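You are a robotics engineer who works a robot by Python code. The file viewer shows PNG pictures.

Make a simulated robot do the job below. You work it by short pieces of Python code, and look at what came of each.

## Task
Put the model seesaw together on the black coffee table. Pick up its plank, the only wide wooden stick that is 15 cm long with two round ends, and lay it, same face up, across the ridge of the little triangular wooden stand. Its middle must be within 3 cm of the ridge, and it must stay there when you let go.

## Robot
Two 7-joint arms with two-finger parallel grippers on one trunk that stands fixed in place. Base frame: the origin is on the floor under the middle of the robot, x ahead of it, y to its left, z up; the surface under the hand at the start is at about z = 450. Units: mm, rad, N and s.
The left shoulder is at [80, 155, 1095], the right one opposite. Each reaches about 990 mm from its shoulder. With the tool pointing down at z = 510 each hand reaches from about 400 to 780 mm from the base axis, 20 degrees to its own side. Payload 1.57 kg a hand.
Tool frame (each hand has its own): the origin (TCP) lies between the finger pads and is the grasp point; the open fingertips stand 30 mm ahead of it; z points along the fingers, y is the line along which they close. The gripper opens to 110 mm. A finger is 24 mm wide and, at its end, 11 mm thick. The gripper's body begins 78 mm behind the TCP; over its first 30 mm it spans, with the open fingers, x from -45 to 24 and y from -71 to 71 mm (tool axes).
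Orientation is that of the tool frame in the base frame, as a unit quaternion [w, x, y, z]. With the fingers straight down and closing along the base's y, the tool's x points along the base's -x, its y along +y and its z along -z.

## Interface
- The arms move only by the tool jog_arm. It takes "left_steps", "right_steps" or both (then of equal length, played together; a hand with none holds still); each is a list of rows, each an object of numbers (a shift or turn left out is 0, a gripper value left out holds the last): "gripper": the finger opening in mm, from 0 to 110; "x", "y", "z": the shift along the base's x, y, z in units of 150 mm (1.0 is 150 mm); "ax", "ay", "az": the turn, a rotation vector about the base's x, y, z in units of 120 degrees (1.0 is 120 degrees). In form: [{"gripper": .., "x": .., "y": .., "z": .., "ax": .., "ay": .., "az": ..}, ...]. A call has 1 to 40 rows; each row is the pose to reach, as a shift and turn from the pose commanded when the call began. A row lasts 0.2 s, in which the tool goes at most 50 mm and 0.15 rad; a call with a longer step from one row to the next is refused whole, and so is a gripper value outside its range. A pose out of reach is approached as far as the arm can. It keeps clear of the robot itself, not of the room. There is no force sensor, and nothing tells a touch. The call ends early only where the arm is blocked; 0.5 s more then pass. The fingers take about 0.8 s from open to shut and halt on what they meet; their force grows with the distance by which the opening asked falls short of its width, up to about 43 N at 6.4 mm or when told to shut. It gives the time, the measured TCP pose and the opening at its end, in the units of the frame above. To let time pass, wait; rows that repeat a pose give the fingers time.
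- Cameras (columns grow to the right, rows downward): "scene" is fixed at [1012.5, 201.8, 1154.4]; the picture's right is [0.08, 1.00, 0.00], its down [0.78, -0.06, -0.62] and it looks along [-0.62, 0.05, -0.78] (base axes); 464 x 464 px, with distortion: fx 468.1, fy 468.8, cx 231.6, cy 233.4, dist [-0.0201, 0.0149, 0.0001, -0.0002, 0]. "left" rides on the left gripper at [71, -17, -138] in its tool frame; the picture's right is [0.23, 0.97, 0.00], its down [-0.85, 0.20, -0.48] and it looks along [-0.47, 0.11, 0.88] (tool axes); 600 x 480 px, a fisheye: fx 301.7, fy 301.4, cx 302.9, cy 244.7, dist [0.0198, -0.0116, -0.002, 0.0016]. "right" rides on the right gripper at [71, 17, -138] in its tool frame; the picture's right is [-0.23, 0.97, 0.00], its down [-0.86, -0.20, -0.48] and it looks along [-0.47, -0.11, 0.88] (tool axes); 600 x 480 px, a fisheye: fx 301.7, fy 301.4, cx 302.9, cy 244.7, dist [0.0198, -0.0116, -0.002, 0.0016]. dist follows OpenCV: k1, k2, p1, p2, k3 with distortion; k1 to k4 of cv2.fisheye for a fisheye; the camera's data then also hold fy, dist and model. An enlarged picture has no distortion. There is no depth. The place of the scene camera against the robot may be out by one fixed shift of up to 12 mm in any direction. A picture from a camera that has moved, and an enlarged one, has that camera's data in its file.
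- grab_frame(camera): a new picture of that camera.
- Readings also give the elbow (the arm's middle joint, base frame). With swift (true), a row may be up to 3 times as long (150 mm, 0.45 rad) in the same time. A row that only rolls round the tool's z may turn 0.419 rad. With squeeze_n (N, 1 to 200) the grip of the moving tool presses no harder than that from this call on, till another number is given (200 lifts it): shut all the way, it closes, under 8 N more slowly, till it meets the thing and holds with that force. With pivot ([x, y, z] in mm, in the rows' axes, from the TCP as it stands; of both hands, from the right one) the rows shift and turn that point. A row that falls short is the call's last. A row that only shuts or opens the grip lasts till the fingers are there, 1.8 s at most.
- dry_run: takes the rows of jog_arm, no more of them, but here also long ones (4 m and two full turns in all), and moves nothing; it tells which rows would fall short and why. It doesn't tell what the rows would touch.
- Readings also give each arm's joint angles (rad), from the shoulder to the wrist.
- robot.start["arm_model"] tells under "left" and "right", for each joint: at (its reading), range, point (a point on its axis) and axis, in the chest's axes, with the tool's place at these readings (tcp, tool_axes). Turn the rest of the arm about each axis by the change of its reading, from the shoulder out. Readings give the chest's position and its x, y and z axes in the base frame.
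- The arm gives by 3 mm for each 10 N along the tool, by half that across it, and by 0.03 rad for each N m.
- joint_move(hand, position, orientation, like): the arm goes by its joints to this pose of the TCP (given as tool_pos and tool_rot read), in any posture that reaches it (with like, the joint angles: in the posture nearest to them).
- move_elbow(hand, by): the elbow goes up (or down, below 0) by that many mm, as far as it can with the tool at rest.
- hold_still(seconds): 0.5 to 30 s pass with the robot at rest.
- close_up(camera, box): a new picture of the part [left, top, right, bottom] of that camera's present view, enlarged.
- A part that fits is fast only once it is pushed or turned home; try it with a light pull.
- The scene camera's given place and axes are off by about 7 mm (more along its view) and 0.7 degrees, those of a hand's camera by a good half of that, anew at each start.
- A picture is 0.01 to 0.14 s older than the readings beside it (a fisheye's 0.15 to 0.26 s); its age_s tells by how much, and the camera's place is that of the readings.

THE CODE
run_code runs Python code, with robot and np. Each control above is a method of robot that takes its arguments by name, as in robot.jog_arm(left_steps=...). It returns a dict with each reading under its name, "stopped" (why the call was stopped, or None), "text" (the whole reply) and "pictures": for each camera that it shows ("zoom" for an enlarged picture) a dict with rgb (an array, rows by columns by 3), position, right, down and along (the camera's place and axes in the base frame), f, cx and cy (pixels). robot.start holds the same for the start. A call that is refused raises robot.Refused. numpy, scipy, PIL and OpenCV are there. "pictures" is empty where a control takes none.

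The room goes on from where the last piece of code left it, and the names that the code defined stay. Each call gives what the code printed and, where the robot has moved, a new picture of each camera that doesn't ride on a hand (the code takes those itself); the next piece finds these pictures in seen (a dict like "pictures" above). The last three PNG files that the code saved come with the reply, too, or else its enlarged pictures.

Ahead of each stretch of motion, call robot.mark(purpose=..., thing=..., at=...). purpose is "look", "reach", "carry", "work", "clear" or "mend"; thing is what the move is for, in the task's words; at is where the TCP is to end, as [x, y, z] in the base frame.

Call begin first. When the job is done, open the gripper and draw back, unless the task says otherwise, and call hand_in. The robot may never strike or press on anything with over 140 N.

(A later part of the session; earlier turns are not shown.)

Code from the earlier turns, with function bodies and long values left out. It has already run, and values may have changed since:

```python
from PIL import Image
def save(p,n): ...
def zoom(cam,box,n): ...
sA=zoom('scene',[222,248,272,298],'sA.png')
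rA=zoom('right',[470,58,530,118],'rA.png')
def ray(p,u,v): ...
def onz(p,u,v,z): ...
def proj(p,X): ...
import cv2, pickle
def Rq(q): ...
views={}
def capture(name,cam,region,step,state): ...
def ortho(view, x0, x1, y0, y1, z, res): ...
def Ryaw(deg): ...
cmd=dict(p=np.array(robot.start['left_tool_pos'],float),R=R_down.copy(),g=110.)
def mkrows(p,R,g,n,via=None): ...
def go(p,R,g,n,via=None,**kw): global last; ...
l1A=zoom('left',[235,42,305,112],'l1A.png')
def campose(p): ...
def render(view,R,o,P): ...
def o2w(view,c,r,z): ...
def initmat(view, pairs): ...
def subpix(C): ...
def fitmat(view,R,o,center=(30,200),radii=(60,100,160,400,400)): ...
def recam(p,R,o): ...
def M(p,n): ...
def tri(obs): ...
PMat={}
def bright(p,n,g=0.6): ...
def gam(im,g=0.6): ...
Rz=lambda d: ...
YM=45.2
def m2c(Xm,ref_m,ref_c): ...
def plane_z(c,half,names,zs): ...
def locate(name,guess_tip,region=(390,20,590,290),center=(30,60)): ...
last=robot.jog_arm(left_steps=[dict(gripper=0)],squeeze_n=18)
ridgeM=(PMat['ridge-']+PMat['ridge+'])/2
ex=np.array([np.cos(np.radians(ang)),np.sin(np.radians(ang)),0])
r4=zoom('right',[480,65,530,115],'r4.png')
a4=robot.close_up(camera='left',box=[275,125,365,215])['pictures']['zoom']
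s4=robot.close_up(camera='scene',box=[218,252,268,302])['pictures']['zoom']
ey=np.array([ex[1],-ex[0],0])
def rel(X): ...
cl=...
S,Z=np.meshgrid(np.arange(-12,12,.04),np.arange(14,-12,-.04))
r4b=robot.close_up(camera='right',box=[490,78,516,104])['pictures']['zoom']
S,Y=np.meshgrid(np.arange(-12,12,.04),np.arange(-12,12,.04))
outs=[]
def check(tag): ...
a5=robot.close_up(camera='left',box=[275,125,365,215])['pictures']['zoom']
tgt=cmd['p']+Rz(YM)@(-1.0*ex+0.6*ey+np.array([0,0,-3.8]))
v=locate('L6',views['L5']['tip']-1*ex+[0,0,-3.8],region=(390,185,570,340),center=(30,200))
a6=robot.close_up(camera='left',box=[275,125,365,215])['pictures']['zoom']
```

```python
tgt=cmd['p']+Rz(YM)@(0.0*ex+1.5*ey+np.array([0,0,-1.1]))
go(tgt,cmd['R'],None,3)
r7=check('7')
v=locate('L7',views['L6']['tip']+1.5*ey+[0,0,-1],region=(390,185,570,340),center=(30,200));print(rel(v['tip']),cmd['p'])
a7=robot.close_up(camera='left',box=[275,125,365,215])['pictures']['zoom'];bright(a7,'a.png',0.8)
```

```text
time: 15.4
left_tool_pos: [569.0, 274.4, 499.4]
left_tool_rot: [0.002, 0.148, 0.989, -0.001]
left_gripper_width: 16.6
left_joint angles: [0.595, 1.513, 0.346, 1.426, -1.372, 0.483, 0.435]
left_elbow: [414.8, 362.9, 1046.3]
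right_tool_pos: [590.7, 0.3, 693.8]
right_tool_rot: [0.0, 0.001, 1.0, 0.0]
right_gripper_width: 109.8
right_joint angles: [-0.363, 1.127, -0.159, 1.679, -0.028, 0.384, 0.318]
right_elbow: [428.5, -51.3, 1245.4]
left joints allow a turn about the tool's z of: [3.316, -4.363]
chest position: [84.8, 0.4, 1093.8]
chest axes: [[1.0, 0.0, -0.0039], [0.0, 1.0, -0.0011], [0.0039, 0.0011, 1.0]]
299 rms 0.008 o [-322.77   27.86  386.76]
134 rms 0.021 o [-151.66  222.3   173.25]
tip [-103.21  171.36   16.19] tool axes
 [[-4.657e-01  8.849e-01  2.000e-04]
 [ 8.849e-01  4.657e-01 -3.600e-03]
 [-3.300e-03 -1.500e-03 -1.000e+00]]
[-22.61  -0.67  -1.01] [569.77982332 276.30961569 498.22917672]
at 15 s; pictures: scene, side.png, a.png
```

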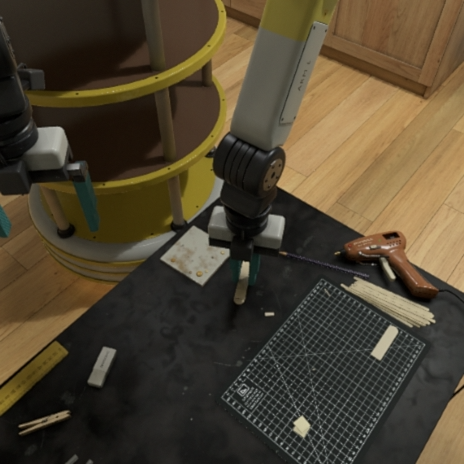

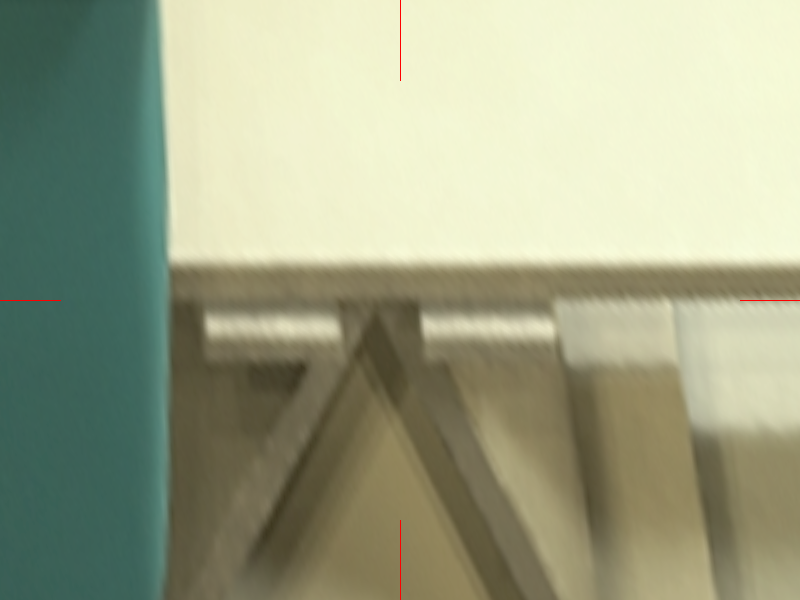

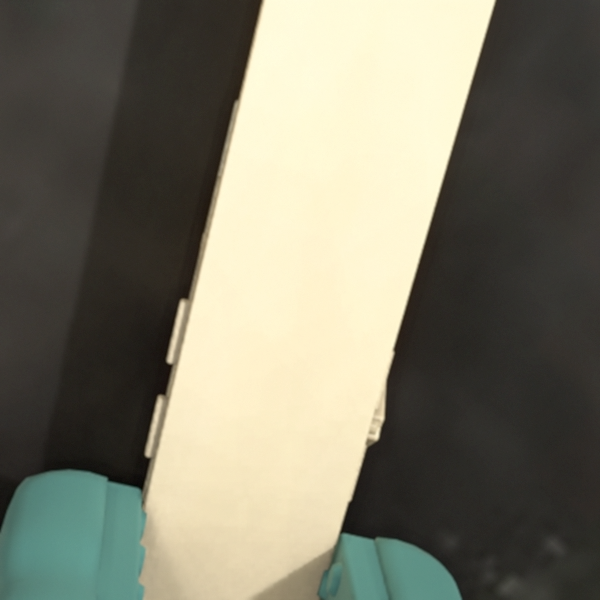

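```python
robot.mark(purpose='clear',thing='plank',at=[float(cmd['p'][0]),float(cmd['p'][1]),float(cmd['p'][2]+130)])
last=robot.jog_arm(left_steps=[dict(gripper=50)]);cmd['g']=50
print(last['text'])
f=robot.grab_frame(camera='left')['pictures']['left']; save(f,'l.png')
r8=zoom('right',[465,30,555,150],'r8.png')
```

```text
time: 16.2
left_tool_pos: [570.0, 274.8, 499.3]
left_tool_rot: [0.001, 0.148, 0.989, -0.002]
left_gripper_width: 49.4
left_joint angles: [0.595, 1.515, 0.349, 1.422, -1.368, 0.487, 0.428]
left_elbow: [414.8, 362.9, 1046.3]
right_tool_pos: [590.7, 0.3, 693.8]
right_tool_rot: [-0.001, 0.001, 1.0, 0.0]
right_gripper_width: 109.8
right_joint angles: [-0.363, 1.127, -0.159, 1.679, -0.028, 0.384, 0.318]
right_elbow: [428.5, -51.3, 1245.4]
left joints allow a turn about the tool's z of: [3.316, -4.363]
chest position: [84.8, 0.5, 1093.8]
chest axes: [[1.0, 0.0, -0.0039], [0.0, 1.0, -0.0011], [0.0039, 0.0011, 1.0]]
r8.png 2.25 times; it has an f, cx and cy of its own (600, 600, 3) {'position': array([518.9,  16.1, 831.7]), 'right': array([ 0.2268,  0.9739, -0.0026]), 'down': array([ 0.855 , -0.1978,  0.4794]), 'along': array([ 0.4664, -0.111 , -0.8776]), 'f': 677.9, 'cx': -403.4, 'cy': 843.6, 'age_s': 0.26}
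at 16 s; pictures: scene, l.png, r8.png
```

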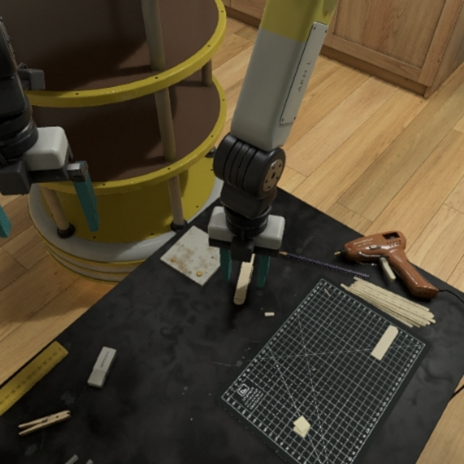

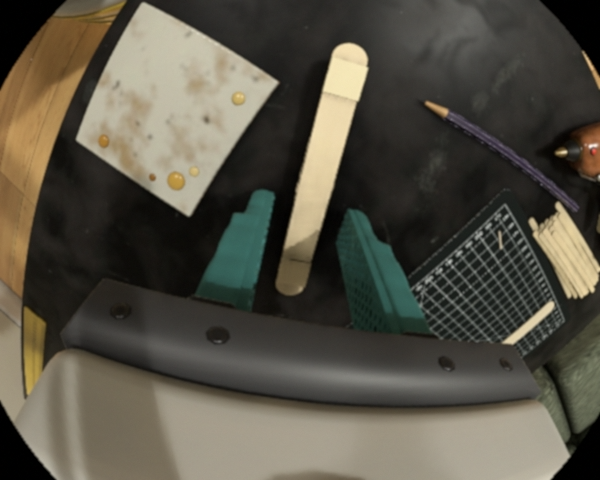

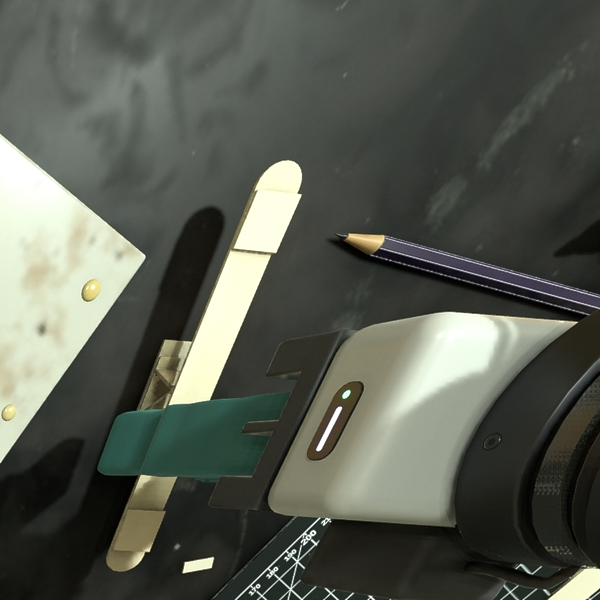

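```python
go(cmd['p']+[0,0,140],cmd['R'],110,7)
s9=zoom('scene',[195,225,295,325],'s9.png')
r9=zoom('right',[465,30,555,150],'r9.png')
l9=zoom('left',[240,40,380,200],'l9.png')
```

```text
time: 18.0
left_tool_pos: [568.4, 274.1, 637.0]
left_tool_rot: [0.001, 0.147, 0.989, 0.002]
left_gripper_width: 110.3
left_joint angles: [0.614, 1.194, 0.415, 1.721, -1.288, 0.552, 0.45]
left_elbow: [397.7, 375.2, 1172.0]
right_tool_pos: [590.7, 0.4, 693.8]
right_tool_rot: [-0.001, 0.001, 1.0, 0.0]
right_gripper_width: 109.8
right_joint angles: [-0.363, 1.127, -0.159, 1.679, -0.028, 0.384, 0.316]
right_elbow: [428.5, -51.3, 1245.4]
left joints allow a turn about the tool's z of: [3.491, -4.538]
chest position: [84.8, 0.5, 1093.8]
chest axes: [[1.0, 0.0, -0.0039], [0.0, 1.0, -0.0011], [0.0039, 0.0011, 1.0]]
s9.png 4.64 times; it has an f, cx and cy of its own (464, 464, 3) {'position': array([1012.5,  201.8, 1154.4]), 'right': array([0.083 , 0.9965, 0.    ]), 'down': array([ 0.7782, -0.0648, -0.6247]), 'along': array([-0.6225,  0.0519, -0.7809]), 'f': 2170.7, 'cx': 169.6, 'cy': 39.0, 'age_s': 0.036}
r9.png 2.25 times; it has an f, cx and cy of its own (600, 600, 3) {'position': array([519. ,  16.1, 831.6]), 'right': array([ 0.2269,  0.9739, -0.0027]), 'down': array([ 0.855 , -0.1978,  0.4793]), 'along': array([ 0.4663, -0.1111, -0.8776]), 'f': 677.9, 'cx': -403.4, 'cy': 843.6, 'age_s': 0.238}
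l9.png 2.96 times; it has an f, cx and cy of its own (600, 600, 3) {'position': array([496.5, 279.2, 776. ]), 'right': array([0.0676, 0.9977, 0.0016]), 'down': array([ 0.8754, -0.0601,  0.4796]), 'along': array([ 0.4787, -0.031 , -0.8774]), 'f': 892.3, 'cx': 273.5, 'cy': 732.9, 'age_s': 0.249}
at 18 s; pictures: scene, s9.png, r9.png, l9.png
```

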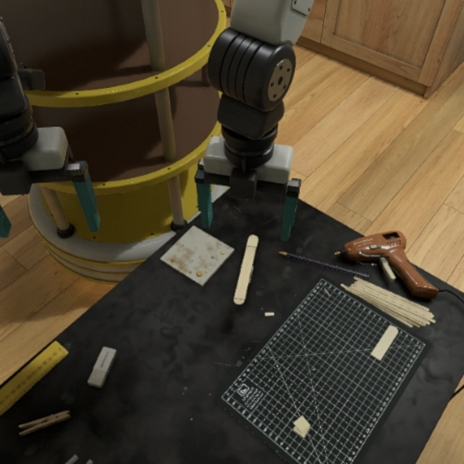

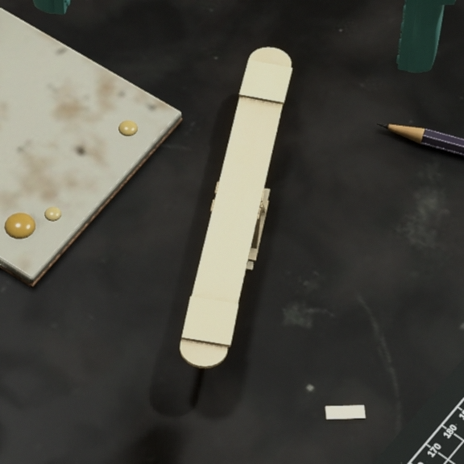

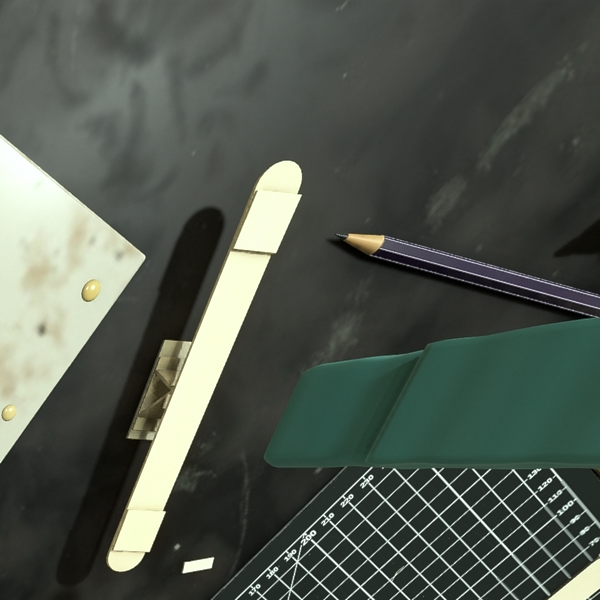

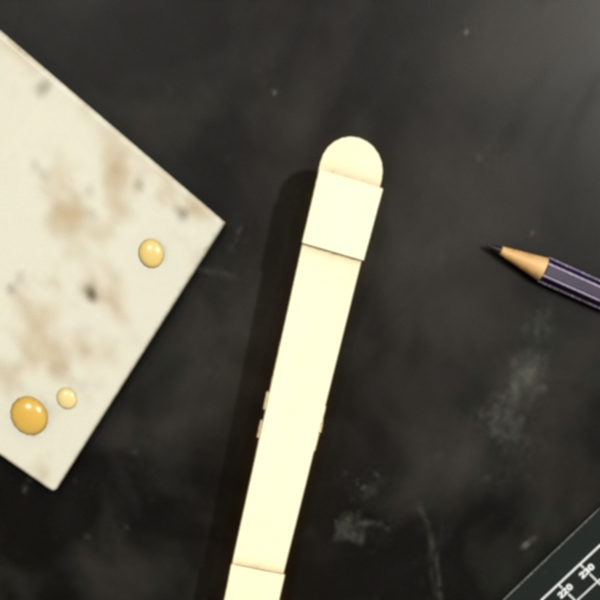

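```python
r10=check('10')
c=[]
for a,b in (((248,61),(256,190)),((292,67),(301,194)),((182,338),(113,549)),((231,345),(151,551))):
    X,e=tri([(M(s9,'S0'),*a),(M(r9,'R10'),*b)]);c.append(rel(X));print(rel(X),e)
print('middle',np.mean(c,0))
```

```text
371 rms 0.008 o [-322.65   27.84  386.8 ]
[65.31 -9.09  2.46] [0.12, 0.12]
[65.18  8.91  3.31] [0.06, 0.06]
[-67.33  -8.31   2.43] [0.2, 0.2]
[-66.94   9.99   3.37] [0.24, 0.24]
middle [-0.945   0.375   2.8925]
at 18 s; pictures: side.png
```

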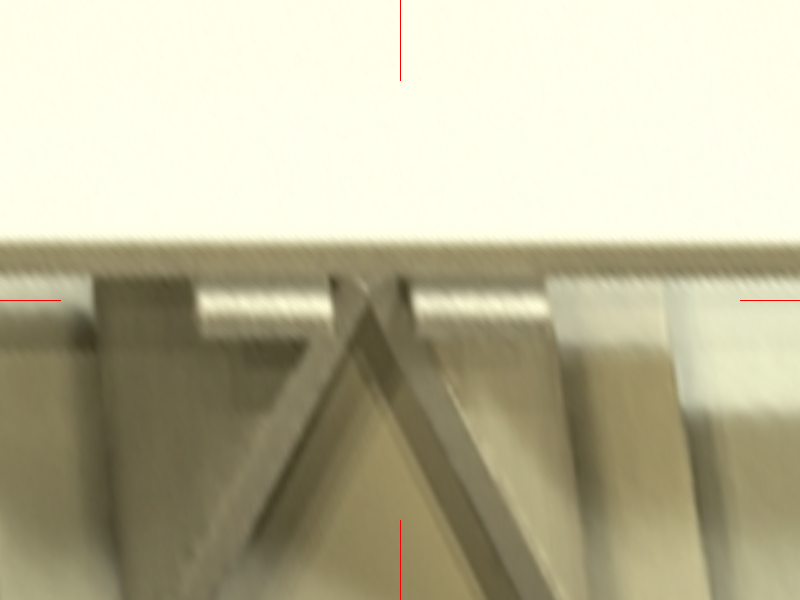

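Request:
hand_in()

```text
Handed in.
```

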